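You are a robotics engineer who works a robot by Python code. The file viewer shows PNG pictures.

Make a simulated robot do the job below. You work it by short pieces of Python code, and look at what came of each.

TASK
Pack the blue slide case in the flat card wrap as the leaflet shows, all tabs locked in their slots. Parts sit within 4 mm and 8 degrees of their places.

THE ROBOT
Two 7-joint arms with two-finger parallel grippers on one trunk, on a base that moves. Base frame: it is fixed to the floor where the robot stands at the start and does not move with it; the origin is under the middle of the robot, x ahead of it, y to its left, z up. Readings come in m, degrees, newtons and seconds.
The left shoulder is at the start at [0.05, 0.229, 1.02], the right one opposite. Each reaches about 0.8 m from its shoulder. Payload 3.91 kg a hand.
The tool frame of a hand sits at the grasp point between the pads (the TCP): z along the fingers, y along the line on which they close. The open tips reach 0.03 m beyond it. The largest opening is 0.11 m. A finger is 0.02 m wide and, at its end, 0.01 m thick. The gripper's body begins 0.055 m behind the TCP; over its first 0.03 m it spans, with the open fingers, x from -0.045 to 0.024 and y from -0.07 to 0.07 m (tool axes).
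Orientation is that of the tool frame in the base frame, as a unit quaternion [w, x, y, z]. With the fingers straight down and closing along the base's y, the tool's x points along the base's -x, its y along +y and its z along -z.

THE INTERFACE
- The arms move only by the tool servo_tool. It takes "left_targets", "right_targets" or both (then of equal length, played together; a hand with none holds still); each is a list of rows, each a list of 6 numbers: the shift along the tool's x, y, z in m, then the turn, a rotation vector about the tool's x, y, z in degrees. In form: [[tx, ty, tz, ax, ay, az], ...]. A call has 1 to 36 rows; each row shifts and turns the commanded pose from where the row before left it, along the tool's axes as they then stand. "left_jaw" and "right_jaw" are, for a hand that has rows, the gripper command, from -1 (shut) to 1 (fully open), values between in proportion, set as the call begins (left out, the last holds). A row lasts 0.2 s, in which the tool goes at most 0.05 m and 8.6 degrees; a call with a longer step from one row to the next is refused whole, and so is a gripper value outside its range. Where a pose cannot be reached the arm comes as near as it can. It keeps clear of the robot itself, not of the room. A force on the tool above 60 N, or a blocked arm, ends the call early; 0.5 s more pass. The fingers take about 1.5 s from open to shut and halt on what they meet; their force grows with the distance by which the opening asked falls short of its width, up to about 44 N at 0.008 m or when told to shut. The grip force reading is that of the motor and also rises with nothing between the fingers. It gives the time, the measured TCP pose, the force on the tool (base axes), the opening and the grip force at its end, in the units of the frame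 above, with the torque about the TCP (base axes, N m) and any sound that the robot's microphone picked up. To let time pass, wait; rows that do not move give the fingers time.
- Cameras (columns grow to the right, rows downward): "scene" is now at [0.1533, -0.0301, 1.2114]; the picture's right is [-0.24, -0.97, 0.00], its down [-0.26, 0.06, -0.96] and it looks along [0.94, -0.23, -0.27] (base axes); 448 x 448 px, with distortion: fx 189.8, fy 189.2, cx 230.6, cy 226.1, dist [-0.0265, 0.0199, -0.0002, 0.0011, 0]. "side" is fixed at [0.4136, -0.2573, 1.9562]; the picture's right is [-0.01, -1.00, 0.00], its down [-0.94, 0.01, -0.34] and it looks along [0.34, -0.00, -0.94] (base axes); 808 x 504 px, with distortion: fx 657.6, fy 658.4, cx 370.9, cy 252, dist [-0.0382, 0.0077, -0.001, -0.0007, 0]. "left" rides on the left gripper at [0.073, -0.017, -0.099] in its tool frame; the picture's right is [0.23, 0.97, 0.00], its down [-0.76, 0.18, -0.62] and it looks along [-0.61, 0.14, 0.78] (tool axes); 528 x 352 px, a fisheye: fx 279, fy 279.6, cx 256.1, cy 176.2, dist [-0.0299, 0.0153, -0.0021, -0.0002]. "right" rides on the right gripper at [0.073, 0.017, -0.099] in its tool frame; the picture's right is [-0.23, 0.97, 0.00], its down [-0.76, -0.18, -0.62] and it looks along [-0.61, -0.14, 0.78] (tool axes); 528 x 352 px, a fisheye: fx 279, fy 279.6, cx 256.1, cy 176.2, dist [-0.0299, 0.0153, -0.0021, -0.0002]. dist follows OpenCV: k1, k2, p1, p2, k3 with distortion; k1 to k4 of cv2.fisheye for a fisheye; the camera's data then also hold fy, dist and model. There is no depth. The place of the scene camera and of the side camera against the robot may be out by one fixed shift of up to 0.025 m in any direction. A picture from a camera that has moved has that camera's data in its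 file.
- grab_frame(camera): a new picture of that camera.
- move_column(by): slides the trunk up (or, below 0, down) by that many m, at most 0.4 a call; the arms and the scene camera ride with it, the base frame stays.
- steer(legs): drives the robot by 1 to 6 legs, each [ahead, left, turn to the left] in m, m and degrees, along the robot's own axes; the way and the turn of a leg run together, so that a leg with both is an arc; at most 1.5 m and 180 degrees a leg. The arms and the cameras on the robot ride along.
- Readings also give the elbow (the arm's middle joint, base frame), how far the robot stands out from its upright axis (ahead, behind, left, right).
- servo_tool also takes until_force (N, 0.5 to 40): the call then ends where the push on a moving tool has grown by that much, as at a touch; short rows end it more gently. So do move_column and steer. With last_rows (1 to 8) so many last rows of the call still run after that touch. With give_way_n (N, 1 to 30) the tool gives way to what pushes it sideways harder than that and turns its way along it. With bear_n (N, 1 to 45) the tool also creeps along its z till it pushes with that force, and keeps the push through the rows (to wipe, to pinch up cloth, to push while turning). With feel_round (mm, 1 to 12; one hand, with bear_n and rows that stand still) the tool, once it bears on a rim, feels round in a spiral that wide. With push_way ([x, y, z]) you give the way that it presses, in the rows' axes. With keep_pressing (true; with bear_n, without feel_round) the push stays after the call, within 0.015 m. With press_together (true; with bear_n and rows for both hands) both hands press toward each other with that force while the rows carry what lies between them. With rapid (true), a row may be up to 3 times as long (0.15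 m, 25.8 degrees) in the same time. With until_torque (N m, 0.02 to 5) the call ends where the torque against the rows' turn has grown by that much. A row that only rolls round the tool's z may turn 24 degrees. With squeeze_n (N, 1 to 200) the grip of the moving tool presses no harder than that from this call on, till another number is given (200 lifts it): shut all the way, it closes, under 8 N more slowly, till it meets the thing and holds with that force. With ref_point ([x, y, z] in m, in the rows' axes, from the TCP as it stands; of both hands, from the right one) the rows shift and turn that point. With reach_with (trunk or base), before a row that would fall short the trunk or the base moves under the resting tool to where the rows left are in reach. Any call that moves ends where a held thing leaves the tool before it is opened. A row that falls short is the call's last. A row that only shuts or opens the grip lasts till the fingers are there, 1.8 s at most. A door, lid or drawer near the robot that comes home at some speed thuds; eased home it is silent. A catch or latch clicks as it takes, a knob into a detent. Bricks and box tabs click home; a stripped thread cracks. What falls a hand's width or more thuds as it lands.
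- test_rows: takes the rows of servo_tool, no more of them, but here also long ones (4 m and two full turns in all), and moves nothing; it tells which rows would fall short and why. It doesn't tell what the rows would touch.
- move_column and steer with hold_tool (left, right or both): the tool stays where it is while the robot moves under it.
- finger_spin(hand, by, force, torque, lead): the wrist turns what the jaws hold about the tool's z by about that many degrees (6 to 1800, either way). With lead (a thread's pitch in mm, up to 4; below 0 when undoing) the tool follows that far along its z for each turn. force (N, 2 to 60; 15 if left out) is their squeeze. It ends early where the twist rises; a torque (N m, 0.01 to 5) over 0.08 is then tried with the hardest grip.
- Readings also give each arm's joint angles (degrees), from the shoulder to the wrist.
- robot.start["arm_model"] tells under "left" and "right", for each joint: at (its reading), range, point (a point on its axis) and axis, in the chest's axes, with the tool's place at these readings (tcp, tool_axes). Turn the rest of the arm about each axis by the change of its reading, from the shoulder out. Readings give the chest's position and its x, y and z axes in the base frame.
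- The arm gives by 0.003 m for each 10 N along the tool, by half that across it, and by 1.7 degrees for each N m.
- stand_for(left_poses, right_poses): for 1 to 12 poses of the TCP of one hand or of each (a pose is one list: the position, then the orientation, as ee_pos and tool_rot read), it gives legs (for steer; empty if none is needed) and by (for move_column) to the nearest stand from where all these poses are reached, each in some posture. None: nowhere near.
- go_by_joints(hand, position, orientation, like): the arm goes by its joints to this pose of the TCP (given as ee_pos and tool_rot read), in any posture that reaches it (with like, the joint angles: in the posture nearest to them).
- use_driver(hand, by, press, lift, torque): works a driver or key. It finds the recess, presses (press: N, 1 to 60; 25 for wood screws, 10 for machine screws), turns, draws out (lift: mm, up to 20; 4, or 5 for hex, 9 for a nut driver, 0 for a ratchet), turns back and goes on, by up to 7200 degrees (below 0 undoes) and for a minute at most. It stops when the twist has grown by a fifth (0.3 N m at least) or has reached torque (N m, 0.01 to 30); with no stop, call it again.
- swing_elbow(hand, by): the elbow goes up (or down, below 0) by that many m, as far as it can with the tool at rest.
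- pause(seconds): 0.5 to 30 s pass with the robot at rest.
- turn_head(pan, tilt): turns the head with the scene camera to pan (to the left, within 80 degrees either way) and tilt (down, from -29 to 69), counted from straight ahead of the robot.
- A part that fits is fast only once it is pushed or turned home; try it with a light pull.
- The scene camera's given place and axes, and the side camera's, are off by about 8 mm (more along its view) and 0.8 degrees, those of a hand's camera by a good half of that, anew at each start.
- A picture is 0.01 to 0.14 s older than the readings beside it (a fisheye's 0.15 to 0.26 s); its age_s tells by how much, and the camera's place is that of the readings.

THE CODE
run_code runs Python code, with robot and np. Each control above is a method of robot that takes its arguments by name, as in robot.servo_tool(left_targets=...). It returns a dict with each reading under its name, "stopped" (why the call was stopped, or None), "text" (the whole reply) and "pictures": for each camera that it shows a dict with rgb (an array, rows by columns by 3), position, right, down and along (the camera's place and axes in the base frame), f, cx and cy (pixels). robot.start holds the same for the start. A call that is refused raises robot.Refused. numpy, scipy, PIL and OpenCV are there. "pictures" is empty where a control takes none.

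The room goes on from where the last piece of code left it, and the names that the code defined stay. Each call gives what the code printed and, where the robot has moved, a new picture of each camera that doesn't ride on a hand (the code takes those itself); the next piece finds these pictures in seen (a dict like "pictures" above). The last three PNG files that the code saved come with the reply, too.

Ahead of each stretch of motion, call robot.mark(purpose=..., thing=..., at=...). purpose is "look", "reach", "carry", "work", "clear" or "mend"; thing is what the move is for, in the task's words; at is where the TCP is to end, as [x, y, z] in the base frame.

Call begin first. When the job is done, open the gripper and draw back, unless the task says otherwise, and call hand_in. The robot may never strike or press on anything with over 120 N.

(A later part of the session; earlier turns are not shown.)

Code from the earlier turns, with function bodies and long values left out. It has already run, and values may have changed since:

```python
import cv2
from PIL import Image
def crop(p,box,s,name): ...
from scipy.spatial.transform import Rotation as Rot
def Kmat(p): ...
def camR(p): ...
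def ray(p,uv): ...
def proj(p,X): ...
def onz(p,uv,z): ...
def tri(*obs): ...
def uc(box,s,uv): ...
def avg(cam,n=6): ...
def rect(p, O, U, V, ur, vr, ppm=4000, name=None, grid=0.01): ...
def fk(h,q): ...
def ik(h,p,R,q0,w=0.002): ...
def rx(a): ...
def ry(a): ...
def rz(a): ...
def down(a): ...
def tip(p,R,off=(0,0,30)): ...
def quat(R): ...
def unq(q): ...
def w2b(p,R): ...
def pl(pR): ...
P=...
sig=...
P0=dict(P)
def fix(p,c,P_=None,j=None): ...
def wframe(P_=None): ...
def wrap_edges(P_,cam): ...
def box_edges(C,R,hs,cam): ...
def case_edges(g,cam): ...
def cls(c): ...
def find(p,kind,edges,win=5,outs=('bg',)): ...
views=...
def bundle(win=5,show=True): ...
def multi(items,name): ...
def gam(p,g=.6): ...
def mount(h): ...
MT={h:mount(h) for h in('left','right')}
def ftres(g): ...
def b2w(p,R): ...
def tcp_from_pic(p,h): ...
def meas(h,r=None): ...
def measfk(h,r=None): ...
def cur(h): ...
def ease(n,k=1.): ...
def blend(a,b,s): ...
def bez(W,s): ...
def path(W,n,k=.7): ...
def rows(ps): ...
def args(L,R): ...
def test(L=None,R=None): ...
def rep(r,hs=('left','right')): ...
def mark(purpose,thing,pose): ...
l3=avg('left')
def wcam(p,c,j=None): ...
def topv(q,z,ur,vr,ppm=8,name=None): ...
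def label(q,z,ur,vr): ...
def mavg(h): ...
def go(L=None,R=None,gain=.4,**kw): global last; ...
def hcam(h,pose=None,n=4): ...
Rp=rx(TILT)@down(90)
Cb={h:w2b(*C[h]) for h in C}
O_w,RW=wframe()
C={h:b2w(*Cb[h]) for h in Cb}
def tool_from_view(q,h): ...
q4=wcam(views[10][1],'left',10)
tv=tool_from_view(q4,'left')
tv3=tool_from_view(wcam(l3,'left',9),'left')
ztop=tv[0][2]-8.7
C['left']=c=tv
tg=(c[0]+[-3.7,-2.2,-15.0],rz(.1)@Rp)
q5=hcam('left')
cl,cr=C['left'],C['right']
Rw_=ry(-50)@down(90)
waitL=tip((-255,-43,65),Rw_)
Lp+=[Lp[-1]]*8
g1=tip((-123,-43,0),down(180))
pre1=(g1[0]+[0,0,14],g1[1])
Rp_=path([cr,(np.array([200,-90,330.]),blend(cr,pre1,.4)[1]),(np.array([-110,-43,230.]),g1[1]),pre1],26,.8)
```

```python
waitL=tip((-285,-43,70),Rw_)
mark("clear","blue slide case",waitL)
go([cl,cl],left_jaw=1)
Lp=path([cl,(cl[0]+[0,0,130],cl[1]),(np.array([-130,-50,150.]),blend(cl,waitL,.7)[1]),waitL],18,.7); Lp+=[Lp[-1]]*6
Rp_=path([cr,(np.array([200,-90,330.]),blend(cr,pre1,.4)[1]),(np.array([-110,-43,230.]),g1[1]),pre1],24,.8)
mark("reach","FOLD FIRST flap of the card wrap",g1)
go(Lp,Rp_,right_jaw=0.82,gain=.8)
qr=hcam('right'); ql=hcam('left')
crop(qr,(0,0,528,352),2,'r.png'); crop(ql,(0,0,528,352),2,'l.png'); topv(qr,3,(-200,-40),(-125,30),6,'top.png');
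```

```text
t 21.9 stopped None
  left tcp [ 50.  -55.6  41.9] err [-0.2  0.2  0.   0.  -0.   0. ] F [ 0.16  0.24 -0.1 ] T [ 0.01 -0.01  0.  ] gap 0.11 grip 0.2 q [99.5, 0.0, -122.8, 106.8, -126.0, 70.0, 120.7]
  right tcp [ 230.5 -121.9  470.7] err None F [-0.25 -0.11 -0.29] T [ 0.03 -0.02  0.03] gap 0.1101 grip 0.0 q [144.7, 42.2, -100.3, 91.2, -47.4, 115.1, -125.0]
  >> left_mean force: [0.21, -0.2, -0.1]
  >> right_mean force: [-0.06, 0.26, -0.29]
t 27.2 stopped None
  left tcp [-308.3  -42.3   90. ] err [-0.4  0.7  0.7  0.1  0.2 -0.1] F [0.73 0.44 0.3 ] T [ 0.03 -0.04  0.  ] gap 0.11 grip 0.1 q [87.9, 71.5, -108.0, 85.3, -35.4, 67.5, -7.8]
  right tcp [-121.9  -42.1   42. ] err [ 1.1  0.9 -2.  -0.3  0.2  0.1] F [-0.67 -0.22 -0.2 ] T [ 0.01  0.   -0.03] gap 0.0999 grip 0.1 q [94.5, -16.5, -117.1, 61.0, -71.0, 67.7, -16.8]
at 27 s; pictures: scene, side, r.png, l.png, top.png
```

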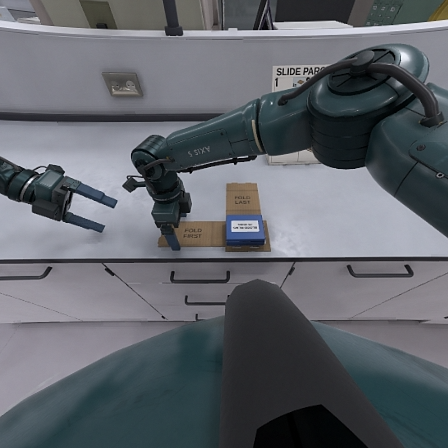

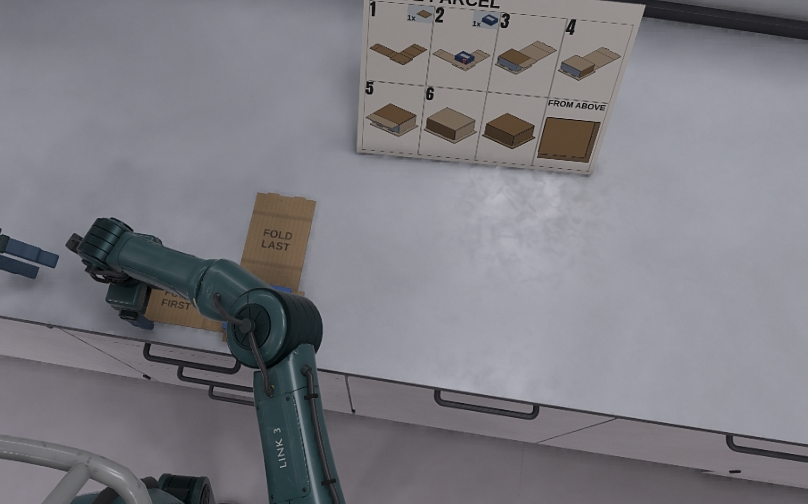

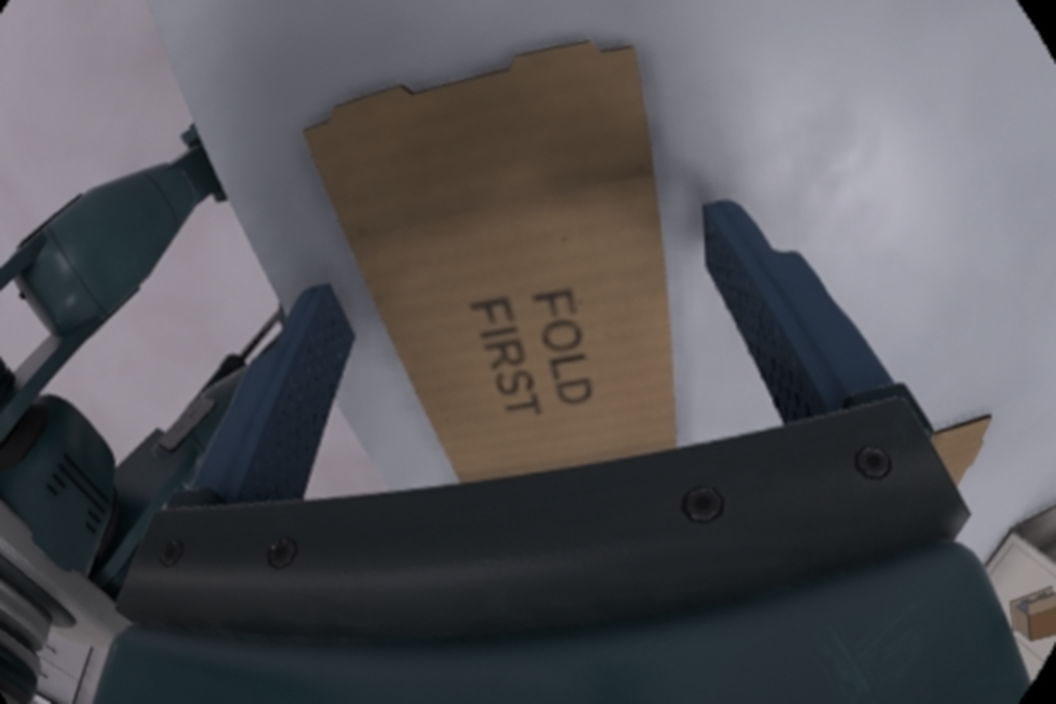

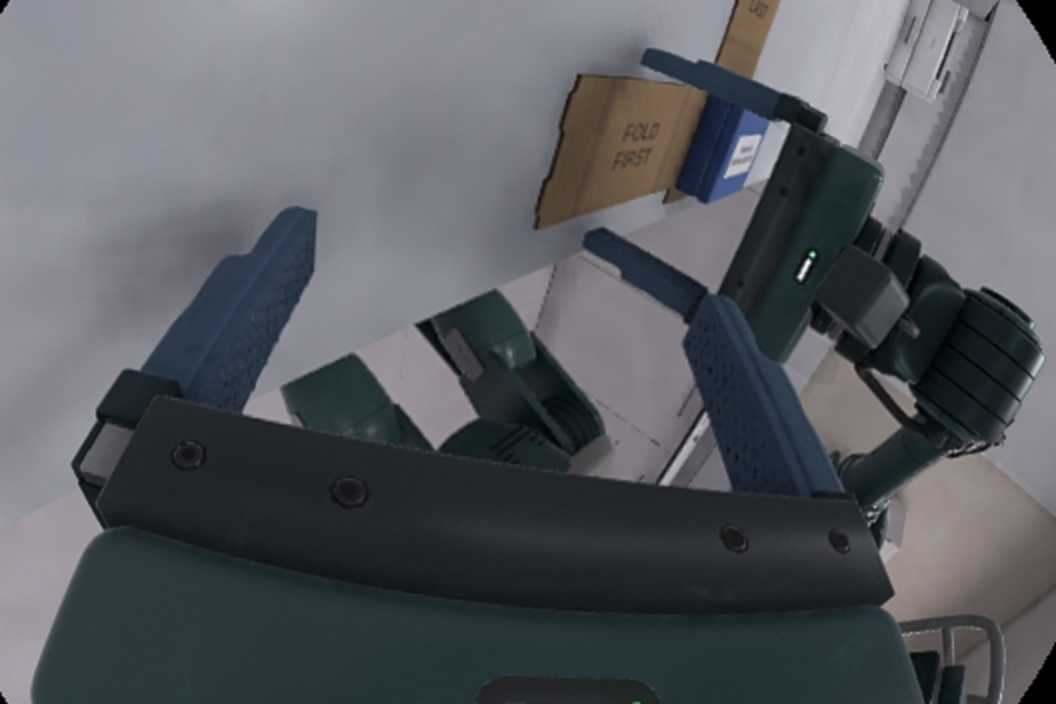

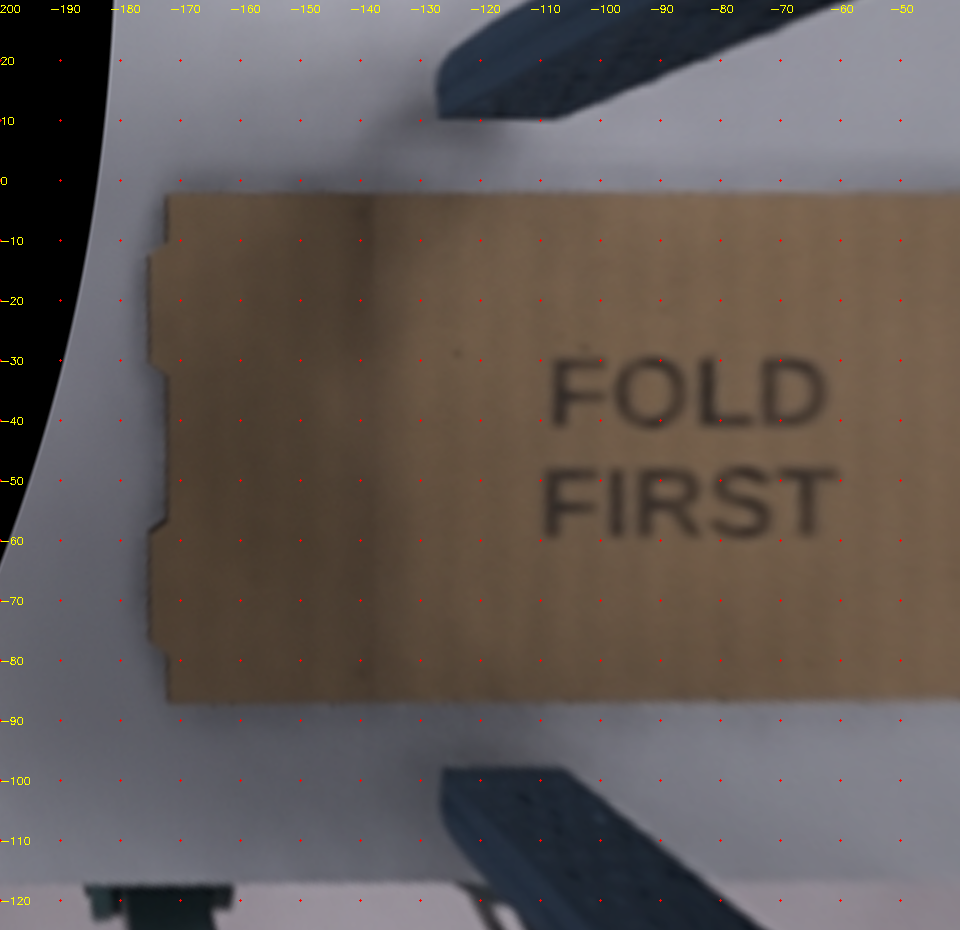

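```python
views.append(('left',q5['raw'],('wrap',))); views.append(('right',qr['raw'],('wrap',))); views.append(('left',ql['raw'],('wrap',)))
def rebundle():
    global O_w,RW,C
    for j in range(len(views)):
        for i in range(6):
            k=f'n{j}_{i}'; P.setdefault(k,0.); P0[k]=0.; sig[k]=1. if i<3 else .12
    Cb={h:w2b(*C[h]) for h in C}
    bundle(7,False); bundle(3)
    O_w,RW=wframe(); C={h:b2w(*Cb[h]) for h in Cb}
def cls(c):
    r_,g_,b_=c; s=r_+g_+b_+1e-6
    if (r_-b_)/s>0.07: return 'wrap'
    if (b_-r_)/s>0.15 and (b_-g_)>1.15*(g_-r_): return 'case'
    if abs(b_-r_)/s<0.07 and s>200: return 'bg'
    return 'x'
rebundle()
for j,h in((11,'left'),(12,'right'),(13,'left')):
    tv=tool_from_view(wcam(views[j][1],h,j),h); print(j,h,tv[0],C[h][0],np.array([P[f'n{j}_{i}'] for i in range(6)]).round(2))
tvr=tool_from_view(wcam(views[12][1],'right',12),'right'); print(Rot.from_matrix(tvr[1]@g1[1].T).as_rotvec(degrees=True))
topv(wcam(views[12][1],'right',12),2.8,(-185,-120),(-95,10),10,'top.png')
topv(wcam(views[11][1],'left',11),2.8,(-150,20),(-95,50),7,'top2.png');
```

```text
0 side wrap 85 med 0.11 mean -0.05
0 side case 32 med 0.06 mean 0.02
1 scene wrap 45 med 0.13 mean -0.16
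1 scene case 13 med 0.17 mean 0.12
2 scene wrap 27 med 0.09 mean -0.06
2 scene case 8 med 0.08 mean 0.03
3 scene wrap 31 med 0.14 mean 0.14
3 scene case 8 med 0.38 mean -0.08
4 left wrap 65 med 0.08 mean 0.04
4 left case 22 med 0.17 mean 0.07
5 right wrap 54 med 0.06 mean 0.04
6 left wrap 18 med 0.08 mean -0.01
7 right wrap 15 med 0.09 mean -0.01
8 left wrap 13 med 0.09 mean -0.06
8 left case 56 med 0.06 mean -0.01
9 left wrap 17 med 0.06 mean 0.01
10 left wrap 30 med 0.06 mean 0.05
11 left wrap 28 med 0.12 mean -0.01
12 right wrap 37 med 0.11 mean 0.01
13 left wrap 34 med 0.09 mean 0.09
wx=743.3(0.4) wy=-42.6(0.5) zt=897.3(0.6) wth=-10.2(0.1) t=2.7(0.2) bu1=116.1(0.4) bv0=-99.2(0.3) bu0=-0.4(0.8) bv1=3.3(0.9) av0=-84.9(0.2) av1=-1.0(0.0) au=-173.7(0.5) cu0=-0.0(0.0) cu1=103.7(0.3) cv=167.8(0.4) kx=980.4(0.6) ky=-43.0(0.6) kth=-34.5(0.2) kl=94.6(0.5) kw=80.0(0.4) kh=30.3(0.8) left0=-0.4(0.3) left1=-1.3(0.4) left2=-2.8(0.4) left3=0.1(0.1) left4=0.2(0.1) left5=-0.1(0.1) right0=-0.6(0.4) right1=-1.8(0.5) right2=3.3(0.4) right3=-0.5(0.1) right4=-0.2(0.1) right5=0.2(0.1) side0=-4.4(6.9) side1=1.4(6.6) side2=14.6(3.1) side3=0.2(0.3) side4=0.6(0.4) side5=0.3(0.2) scene0=-5.7(3.2) scene1=5.7(2.3) scene2=21.0(2.4) scene3=-0.2(0.2) scene4=0.5(0.3) scene5=0.7(0.2) fw=9.4(0.1) fz=29.5(0.4)
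11 left [ 50.4056 -55.9061  39.9694] [-308.3816  -42.0596   88.4958] [ 0.5   1.12  0.14 -0.04  0.09 -0.14]
12 right [-123.103   -41.0291   40.1092] [-122.207   -42.1034   40.997 ] [ 0.93 -1.21 -0.24  0.    0.03  0.05]
13 left [-309.7163  -41.4      87.4596] [-308.3816  -42.0596   88.4958] [-0.58 -0.85 -0.24  0.04 -0.01 -0.03]
[-0.237   0.2974  0.041 ]
at 27 s; pictures: top.png, top2.png
```

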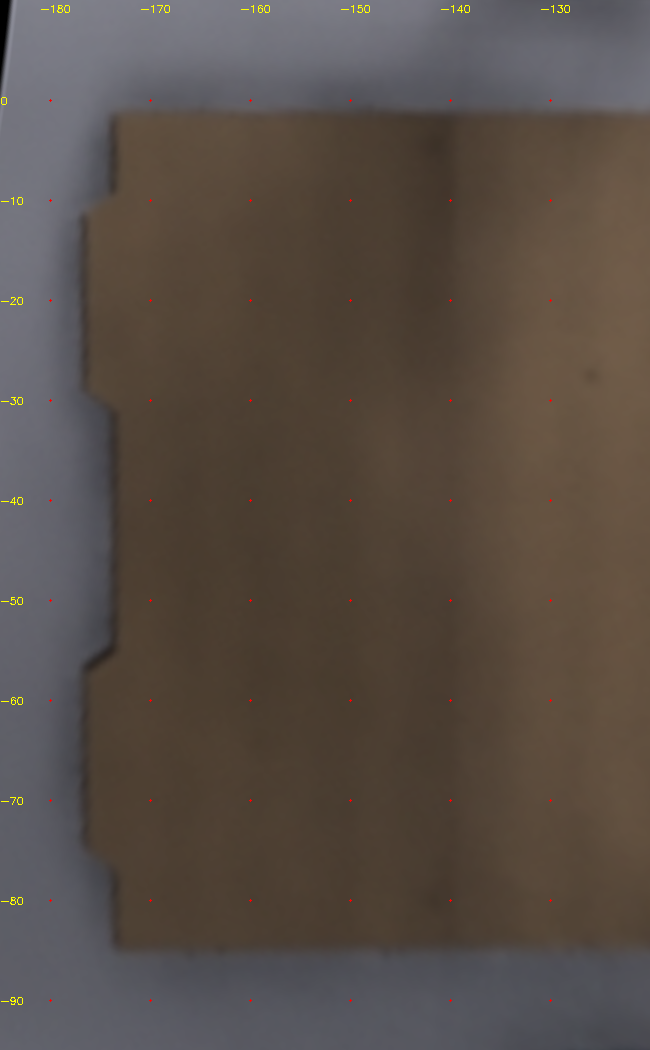

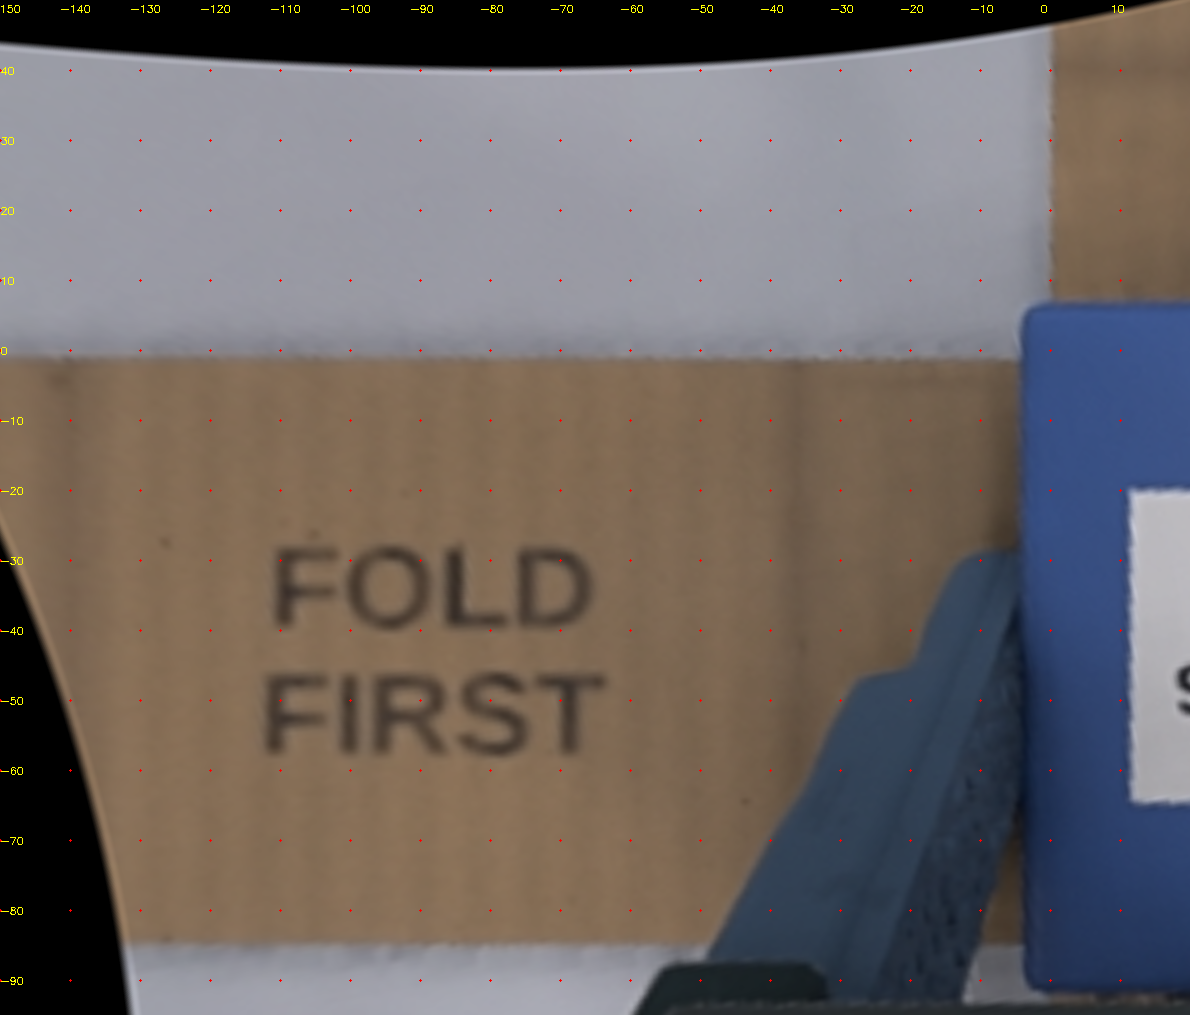

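```python
C['right']=c=tvr; C['left']=tool_from_view(wcam(views[13][1],'left',13),'left')
mark("reach","FOLD FIRST flap of the card wrap",g1)
go(R=[c]+[(g1[0]+[0,0,z],g1[1]) for z in(7,4,2.5,1.5,.7,0,-.7,-1.4,-2.1,-2.8,-3.5)],until_force=3)
ql=hcam('left'); qr=hcam('right'); multi([(ql,(250,10,400,140),7)],'l.png'); topv(qr,3,(-200,-40),(-125,30),6,'top.png');
```

```text
t 29.4 stopped stopped in row 9 (right hand): the force on the tool changed by as much as was asked; the commanded pose now lies on the row's line, as far along as the tool got
  left tcp [-308.4  -41.9   88.6] err None F [ 0.15 -0.28 -0.1 ] T [-0.01  0.02 -0.01] gap 0.11 grip 0.0 q [87.9, 71.5, -108.0, 85.3, -35.4, 67.5, -7.8]
  right tcp [-122.3  -44.7   33.3] err [ 0.7 -1.7  6.8  0.2 -0.3  0.1] F [-0.11 -0.53  0.4 ] T [-0.04 -0.02  0.04] gap 0.0999 grip 0.1 q [94.0, -17.0, -117.9, 61.3, -71.8, 67.1, -15.8]
  >> stopped in row 9 (right hand): the force on the tool changed by as much as was asked; the commanded pose now lies on the row's line, as far along as the tool got
at 29 s; pictures: scene, side, l.png, top.png
```

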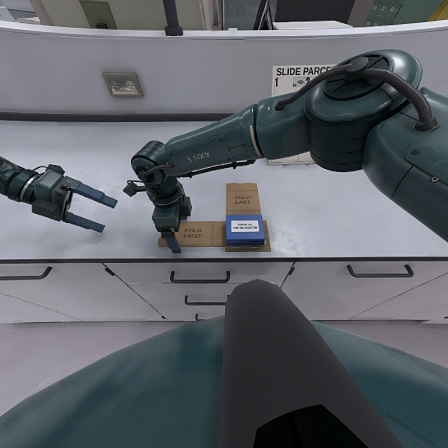

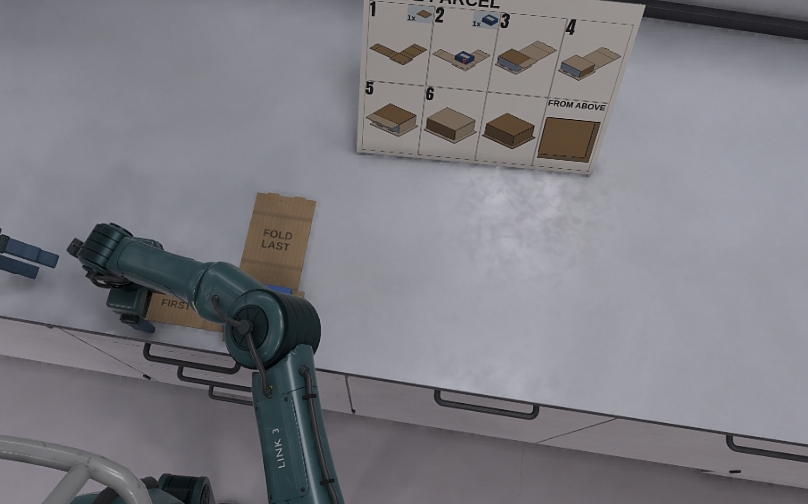

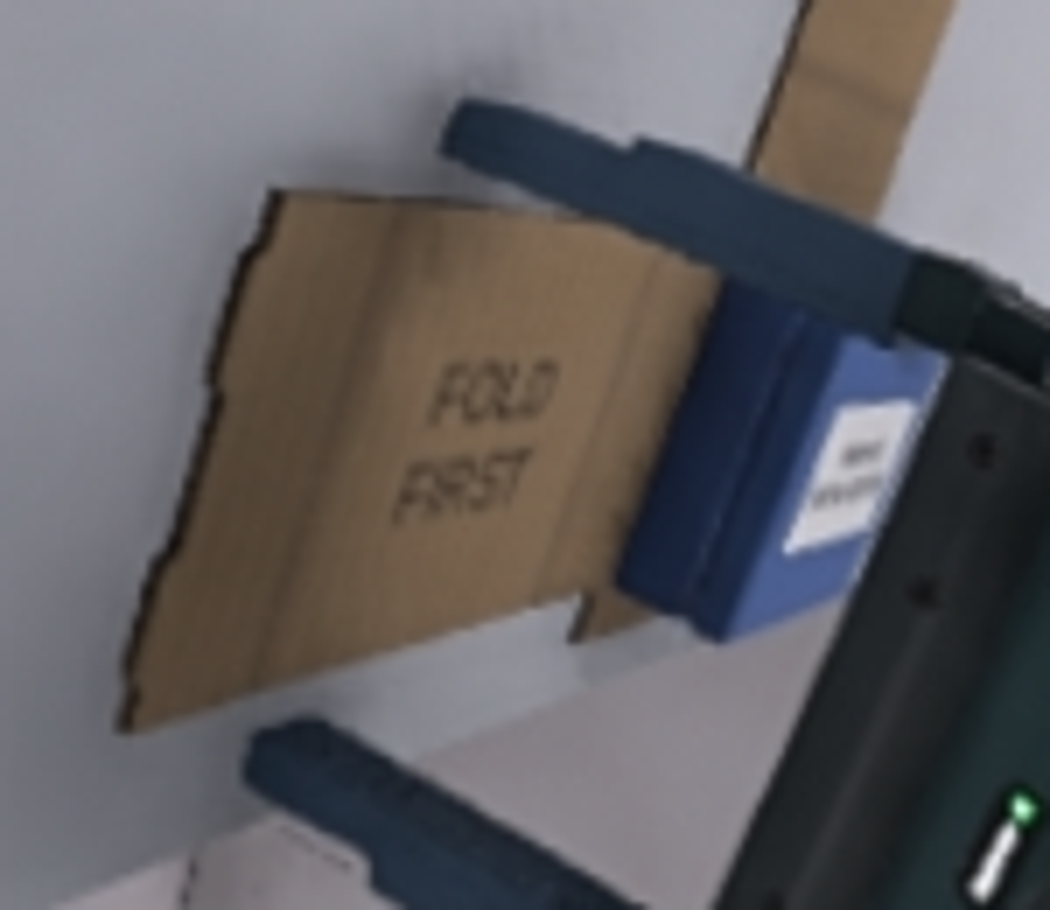

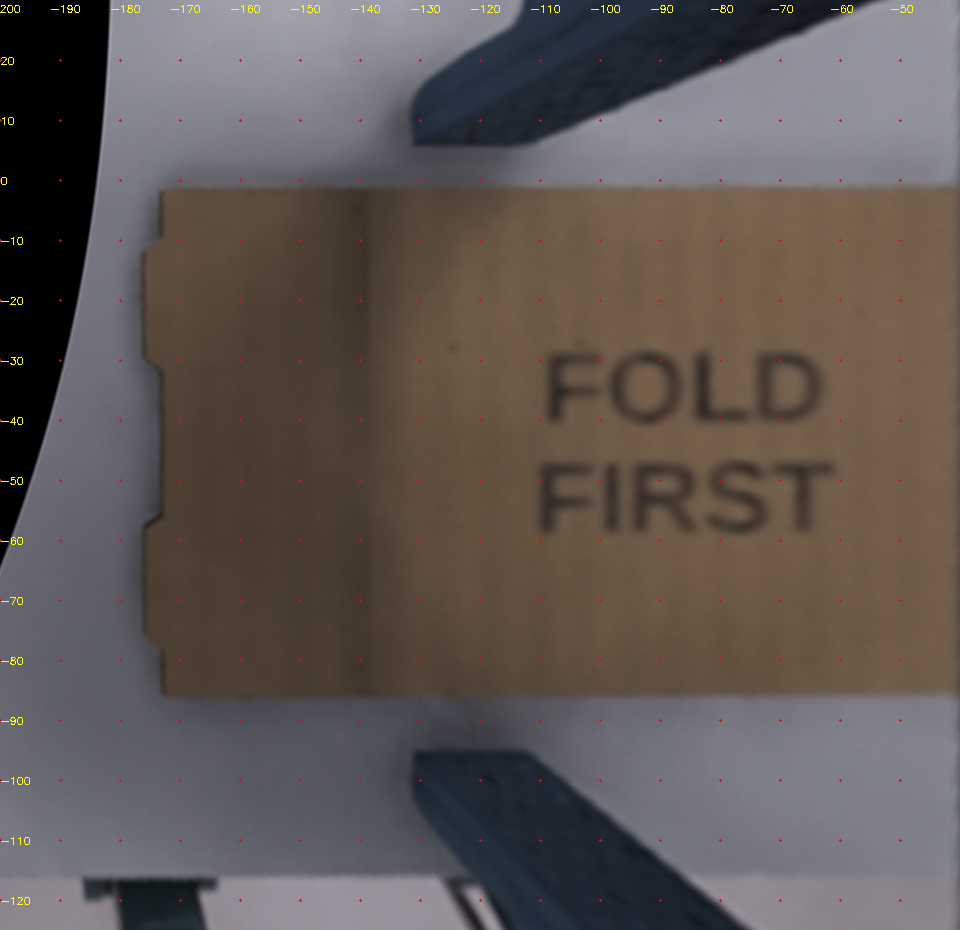

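```python
def draw(q,segs,box,s,name,col=(0,255,0)):
    im=Image.fromarray(gam(q,.7)).crop(box); im=np.ascontiguousarray(im.resize((int(im.width*s),int(im.height*s)),Image.BICUBIC)).copy()
    for sg in segs:
        A,B=np.array(sg[0],float),np.array(sg[1],float); X=(A+(B-A)*np.linspace(0,1,12)[:,None])/1000
        if ((X-q['position'])@q['along']).min()<0.005: continue
        p=(proj(q,X)-box[:2]+.5)*s-.5
        cv2.polylines(im,[np.round(p*16).astype(np.int32)],False,sg[2] if len(sg)>2 else col,1,cv2.LINE_AA,4)
    if name: Image.fromarray(im).save(name)
    return im
def fingers(pose,g,col=(255,0,0)):
    p,R=pose; out=[]
    for s in(-1,1):
        c=[p+R@[x,s*g/2,z] for x,z in((9.4,10),(9.4,29.5),(-9.4,29.5),(-9.4,10))]
        out+=[(c[i],c[i+1],col) for i in range(3)]
    return out
def rectseg(u0,u1,v0,v1,z): 
    c=[(u0,v0,z),(u1,v0,z),(u1,v1,z),(u0,v1,z)]; return [(c[i],c[(i+1)%4]) for i in range(4)]
print(cur('right')[0],meas('right')[0],measfk('right')[0])
pz=(np.array([-123,-44,29.5]),g1[1])
draw(ql,rectseg(-173.7,-1,-84.9,-1,2.8)+fingers(C['right'],99.9)+fingers(pz,99.9,(255,255,0)),(260,10,370,135),10,'l.png');
```

```text
[-122.1553  -45.3054   34.0512] [-122.7084  -44.4891   33.1805] [-122.0931  -44.2663   32.6657]
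at 29 s; pictures: l.png
```

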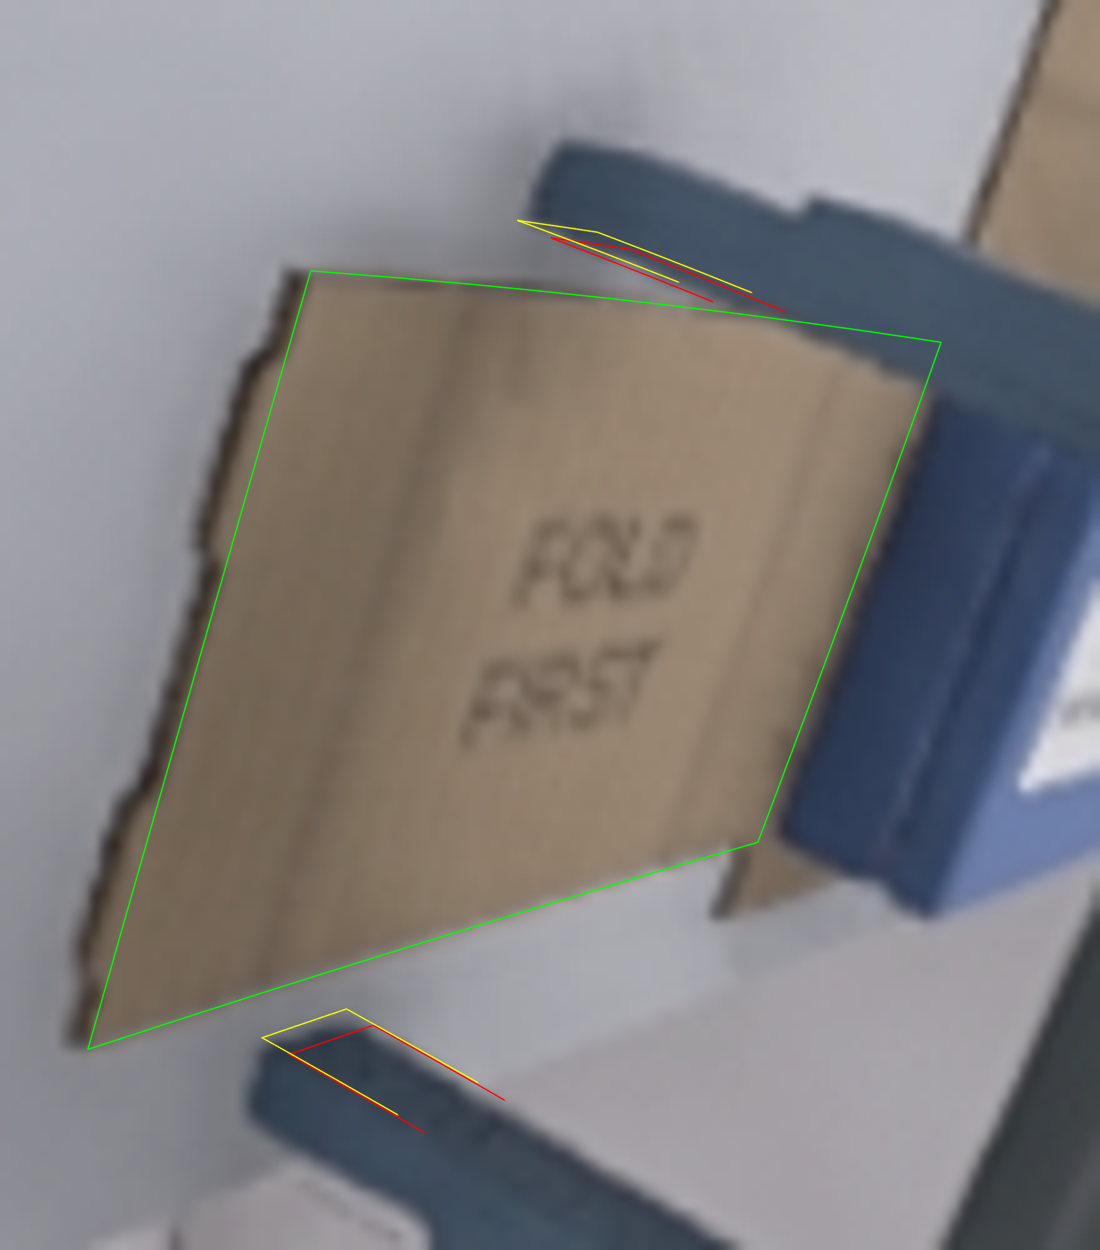

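```python
c=C['right']; t_=(c[0]+[0,1.0,-1.0],c[1])
go(R=[c,t_,t_,t_,t_],bear_n=2,gain=1)
ql=hcam('left')
draw(ql,rectseg(-173.7,-1,-84.9,-1,2.8)+fingers(C['right'],99.9)+fingers(pz,99.9,(255,255,0)),(260,10,370,135),10,'l.png');
```

```text
t 30.4 stopped None
  left tcp [-308.4  -42.2   88.7] err None F [-0.17  0.36 -0.19] T [-0.04  0.04  0.03] gap 0.11 grip 0.1 q [87.9, 71.5, -108.0, 85.3, -35.4, 67.5, -7.8]
  right tcp [-122.4  -44.5   33.1] err [-0.1 -0.8  0.8 -0.1  0.1  0.1] F [ 0.68 -1.48  3.62] T [-0.16  0.04  0.03] gap 0.1 grip 0.8 q [93.8, -17.0, -117.8, 61.0, -71.7, 67.2, -16.1]
  >> left_mean force: [0.38, 0.1, -0.19]
  >> right_mean force: [-1.58, -0.41, 3.62]
at 30 s; pictures: scene, side, l.png
```

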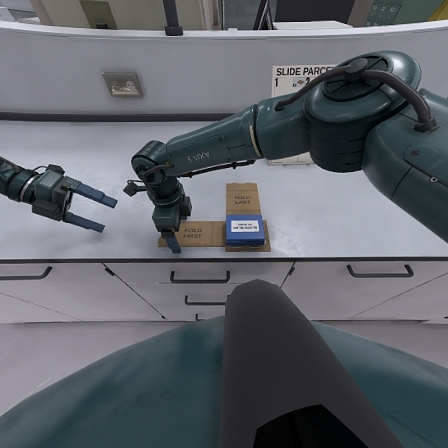

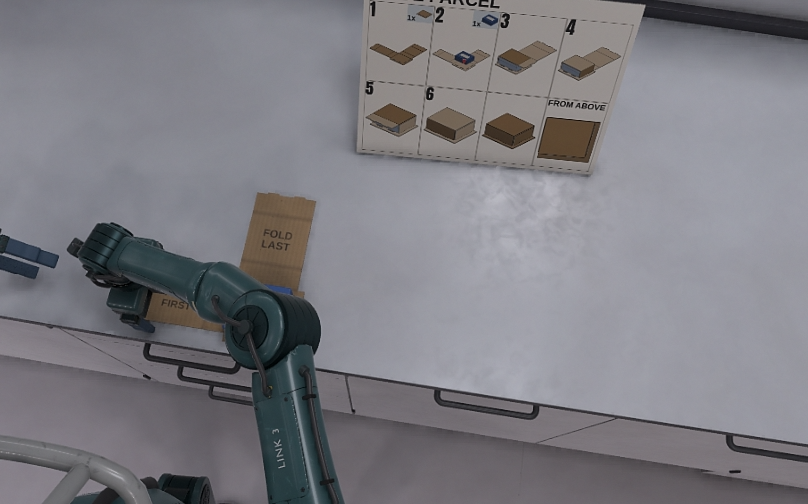

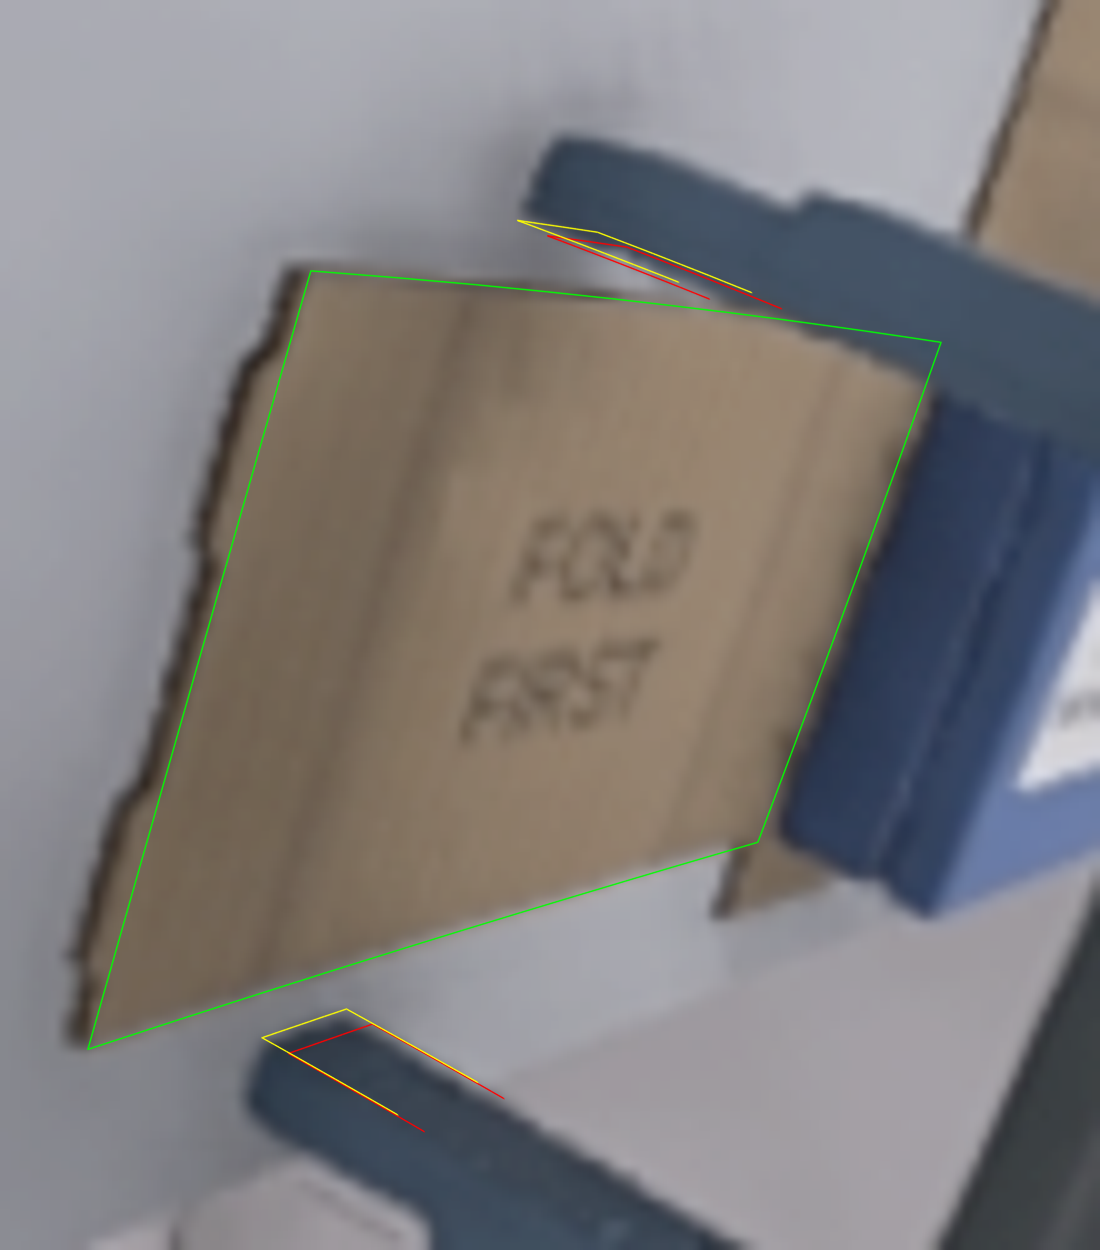

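```python
c=C['right']; c=(c[0]+[0,0.5,-0.8],c[1])
go(R=[c,c],right_jaw=-1,squeeze_n=15)
ql=hcam('left'); qr=hcam('right')
draw(ql,[],(260,10,370,135),10,'l.png'); crop(qr,(0,0,528,352),2,'r.png')
```

```text
t 32.2 stopped None
  left tcp [-308.5  -42.1   88.7] err None F [0.22 0.19 0.13] T [-0.01 -0.01 -0.01] gap 0.11 grip 0.0 q [87.9, 71.5, -108.0, 85.3, -35.4, 67.5, -7.8]
  right tcp [-122.4  -44.4   32.6] err [-0.  -0.4  0.4 -0.1  0.2 -0.3] F [ 0.3  -0.73  2.53] T [0.16 0.05 0.04] gap 0.0832 grip 12.5 q [93.8, -16.8, -117.8, 61.3, -71.8, 67.0, -15.8]
  >> left_mean force: [0.15, -0.25, 0.13]
  >> right_mean force: [-0.77, -0.17, 2.53]
at 32 s; pictures: scene, side, l.png, r.png
```

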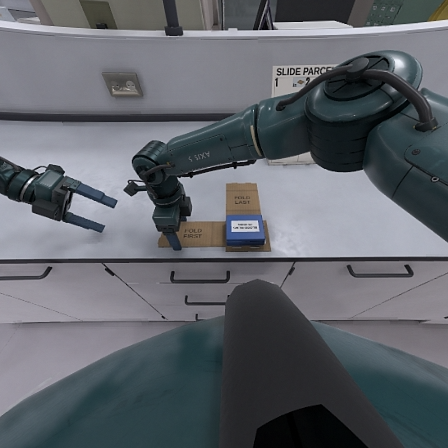

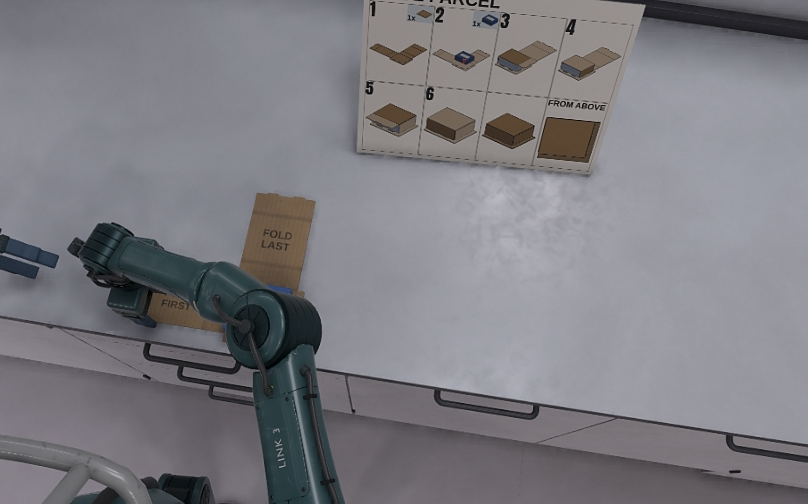

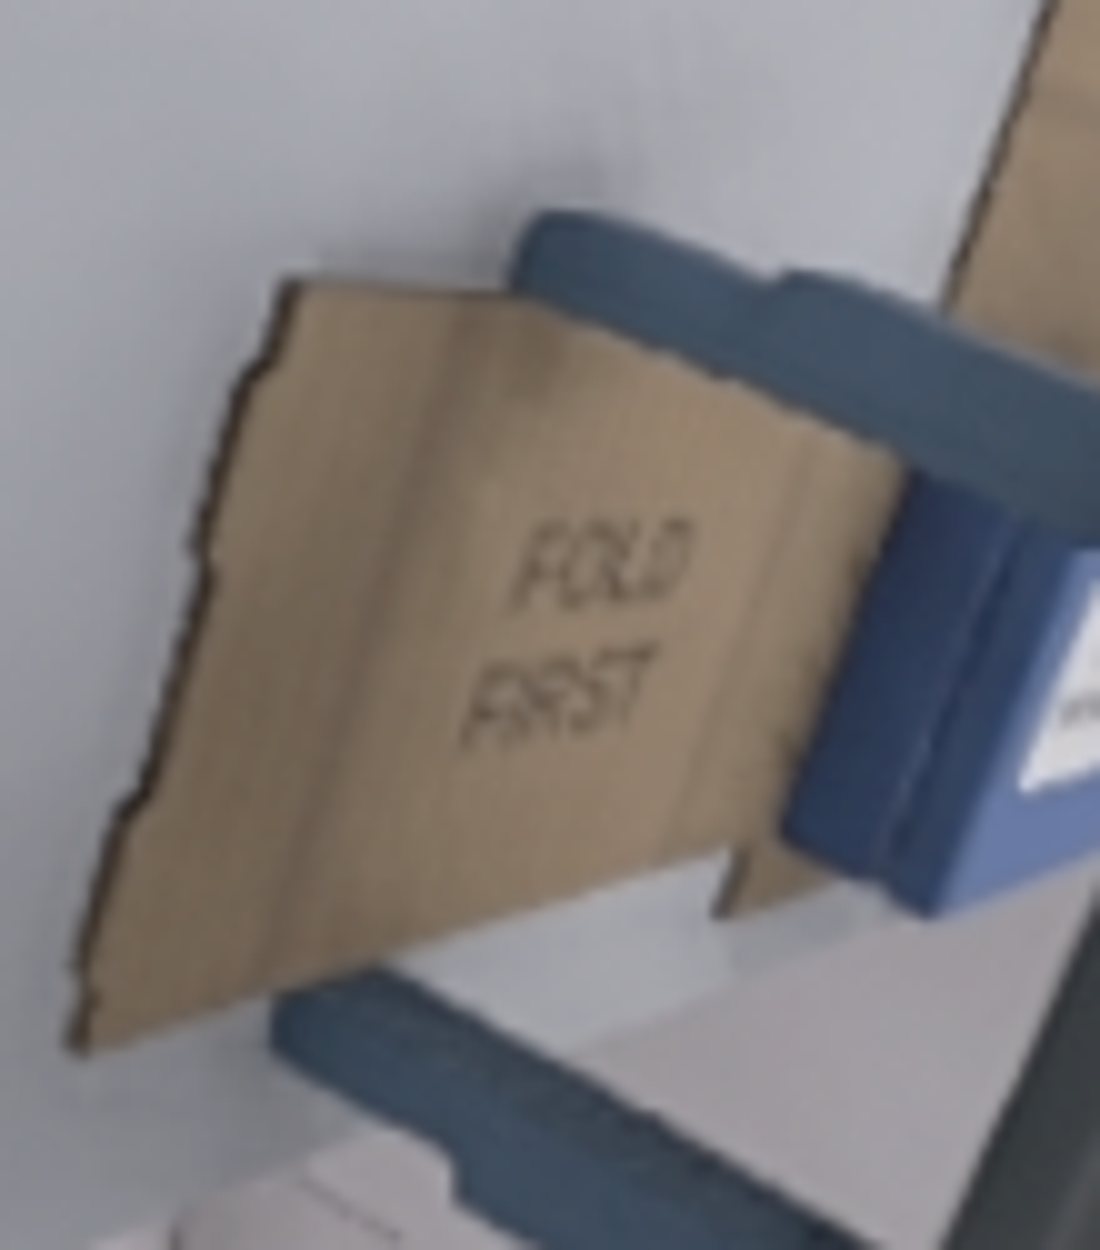

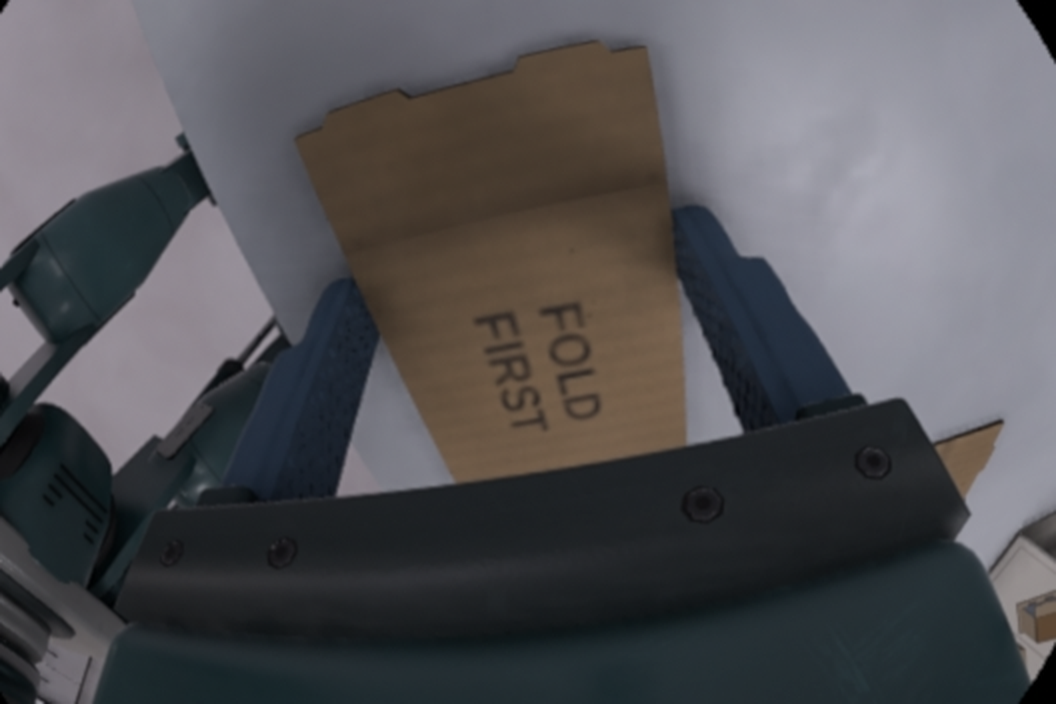

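```python
Cb={h:w2b(*C[h]) for h in C}
P['zt']=P0['zt']=900.; sig['zt']=.2; sig['fz']=2.
rebundle(); C={h:b2w(*Cb[h]) for h in Cb}; print(C['right'][0],C['left'][0])
def about(pose,pt,R): return R@(pose[0]-np.array(pt))+pt, R@pose[1]
def lift1(p0,t1,t2): return about(about(p0,(-36.5,0,1.5),ry(t2)),(-0.7,0,1.5),ry(t1))
c=C['right']; G1=(c[0]+[0,0,0.9],c[1])
Rp_=[c]+[lift1(G1,.6*a,.4*a) for a in 40*ease(9,.6)]
test(R=[c]+[lift1(G1,.6*a,.4*a) for a in np.arange(10,111,10)])
mark("work","FOLD FIRST flap of the card wrap",lift1(G1,57,38))
go(R=Rp_,gain=0)
ql=hcam('left'); qr=hcam('right'); crop(ql,(0,0,528,352),2,'l.png'); crop(qr,(0,0,528,352),2,'r.png')
```

```text
0 side wrap 85 med 0.1 mean -0.04
0 side case 32 med 0.06 mean 0.02
1 scene wrap 45 med 0.11 mean -0.13
1 scene case 13 med 0.13 mean 0.13
2 scene wrap 27 med 0.08 mean -0.05
2 scene case 8 med 0.09 mean 0.04
3 scene wrap 31 med 0.13 mean 0.13
3 scene case 8 med 0.31 mean -0.06
4 left wrap 65 med 0.07 mean 0.04
4 left case 22 med 0.18 mean 0.08
5 right wrap 54 med 0.06 mean 0.03
6 left wrap 18 med 0.08 mean -0.01
7 right wrap 15 med 0.1 mean -0.01
8 left wrap 13 med 0.1 mean -0.06
8 left case 56 med 0.06 mean -0.01
9 left wrap 17 med 0.06 mean 0.03
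10 left wrap 30 med 0.06 mean 0.06
11 left wrap 28 med 0.11 mean -0.0
12 right wrap 37 med 0.12 mean 0.0
13 left wrap 34 med 0.12 mean 0.04
wx=742.5(0.5) wy=-42.1(0.5) zt=900.0(0.2) wth=-10.2(0.1) t=2.8(0.2) bu1=116.1(0.4) bv0=-99.2(0.3) bu0=-0.4(0.8) bv1=3.3(0.9) av0=-84.9(0.2) av1=-1.0(0.0) au=-173.8(0.5) cu0=-0.0(0.0) cu1=103.7(0.3) cv=167.6(0.4) kx=979.3(0.6) ky=-42.5(0.6) kth=-34.6(0.2) kl=94.5(0.5) kw=79.9(0.4) kh=30.3(0.8) left0=-0.4(0.3) left1=0.7(0.5) left2=-5.1(0.5) left3=0.1(0.1) left4=0.2(0.1) left5=-0.0(0.1) right0=-0.7(0.4) right1=0.2(0.6) right2=1.0(0.5) right3=-0.4(0.1) right4=-0.1(0.1) right5=0.2(0.1) side0=-2.9(6.9) side1=-0.0(6.6) side2=12.8(3.1) side3=0.1(0.3) side4=0.5(0.4) side5=0.4(0.2) scene0=-5.9(3.2) scene1=4.6(2.2) scene2=19.4(2.3) scene3=-0.2(0.2) scene4=0.5(0.3) scene5=0.7(0.2) fw=9.4(0.1) fz=26.6(0.6)
[-122.0187  -43.1509   29.6168] [-309.3116  -40.597    84.8231]
right_targets 11 max step 0.0201 10.0
every row is in reach
t 34.5 stopped None
  left tcp [-308.1  -41.    85.9] err None F [-0.42  0.64  0.  ] T [-0.02  0.01  0.  ] gap 0.11 grip 0.0 q [87.9, 71.5, -108.0, 85.3, -35.4, 67.5, -7.8]
  right tcp [-79.5 -42.1  93.8] err [ 0.8  1.   0.5  0.2 -0.1 -0.1] F [-0.1  1.1 -0.2] T [-0.04 -0.05  0.08] gap 0.0832 grip 12.6 q [91.6, 16.9, -106.7, 93.9, -76.1, 35.4, -21.0]
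at 34 s; pictures: scene, side, l.png, r.png
```

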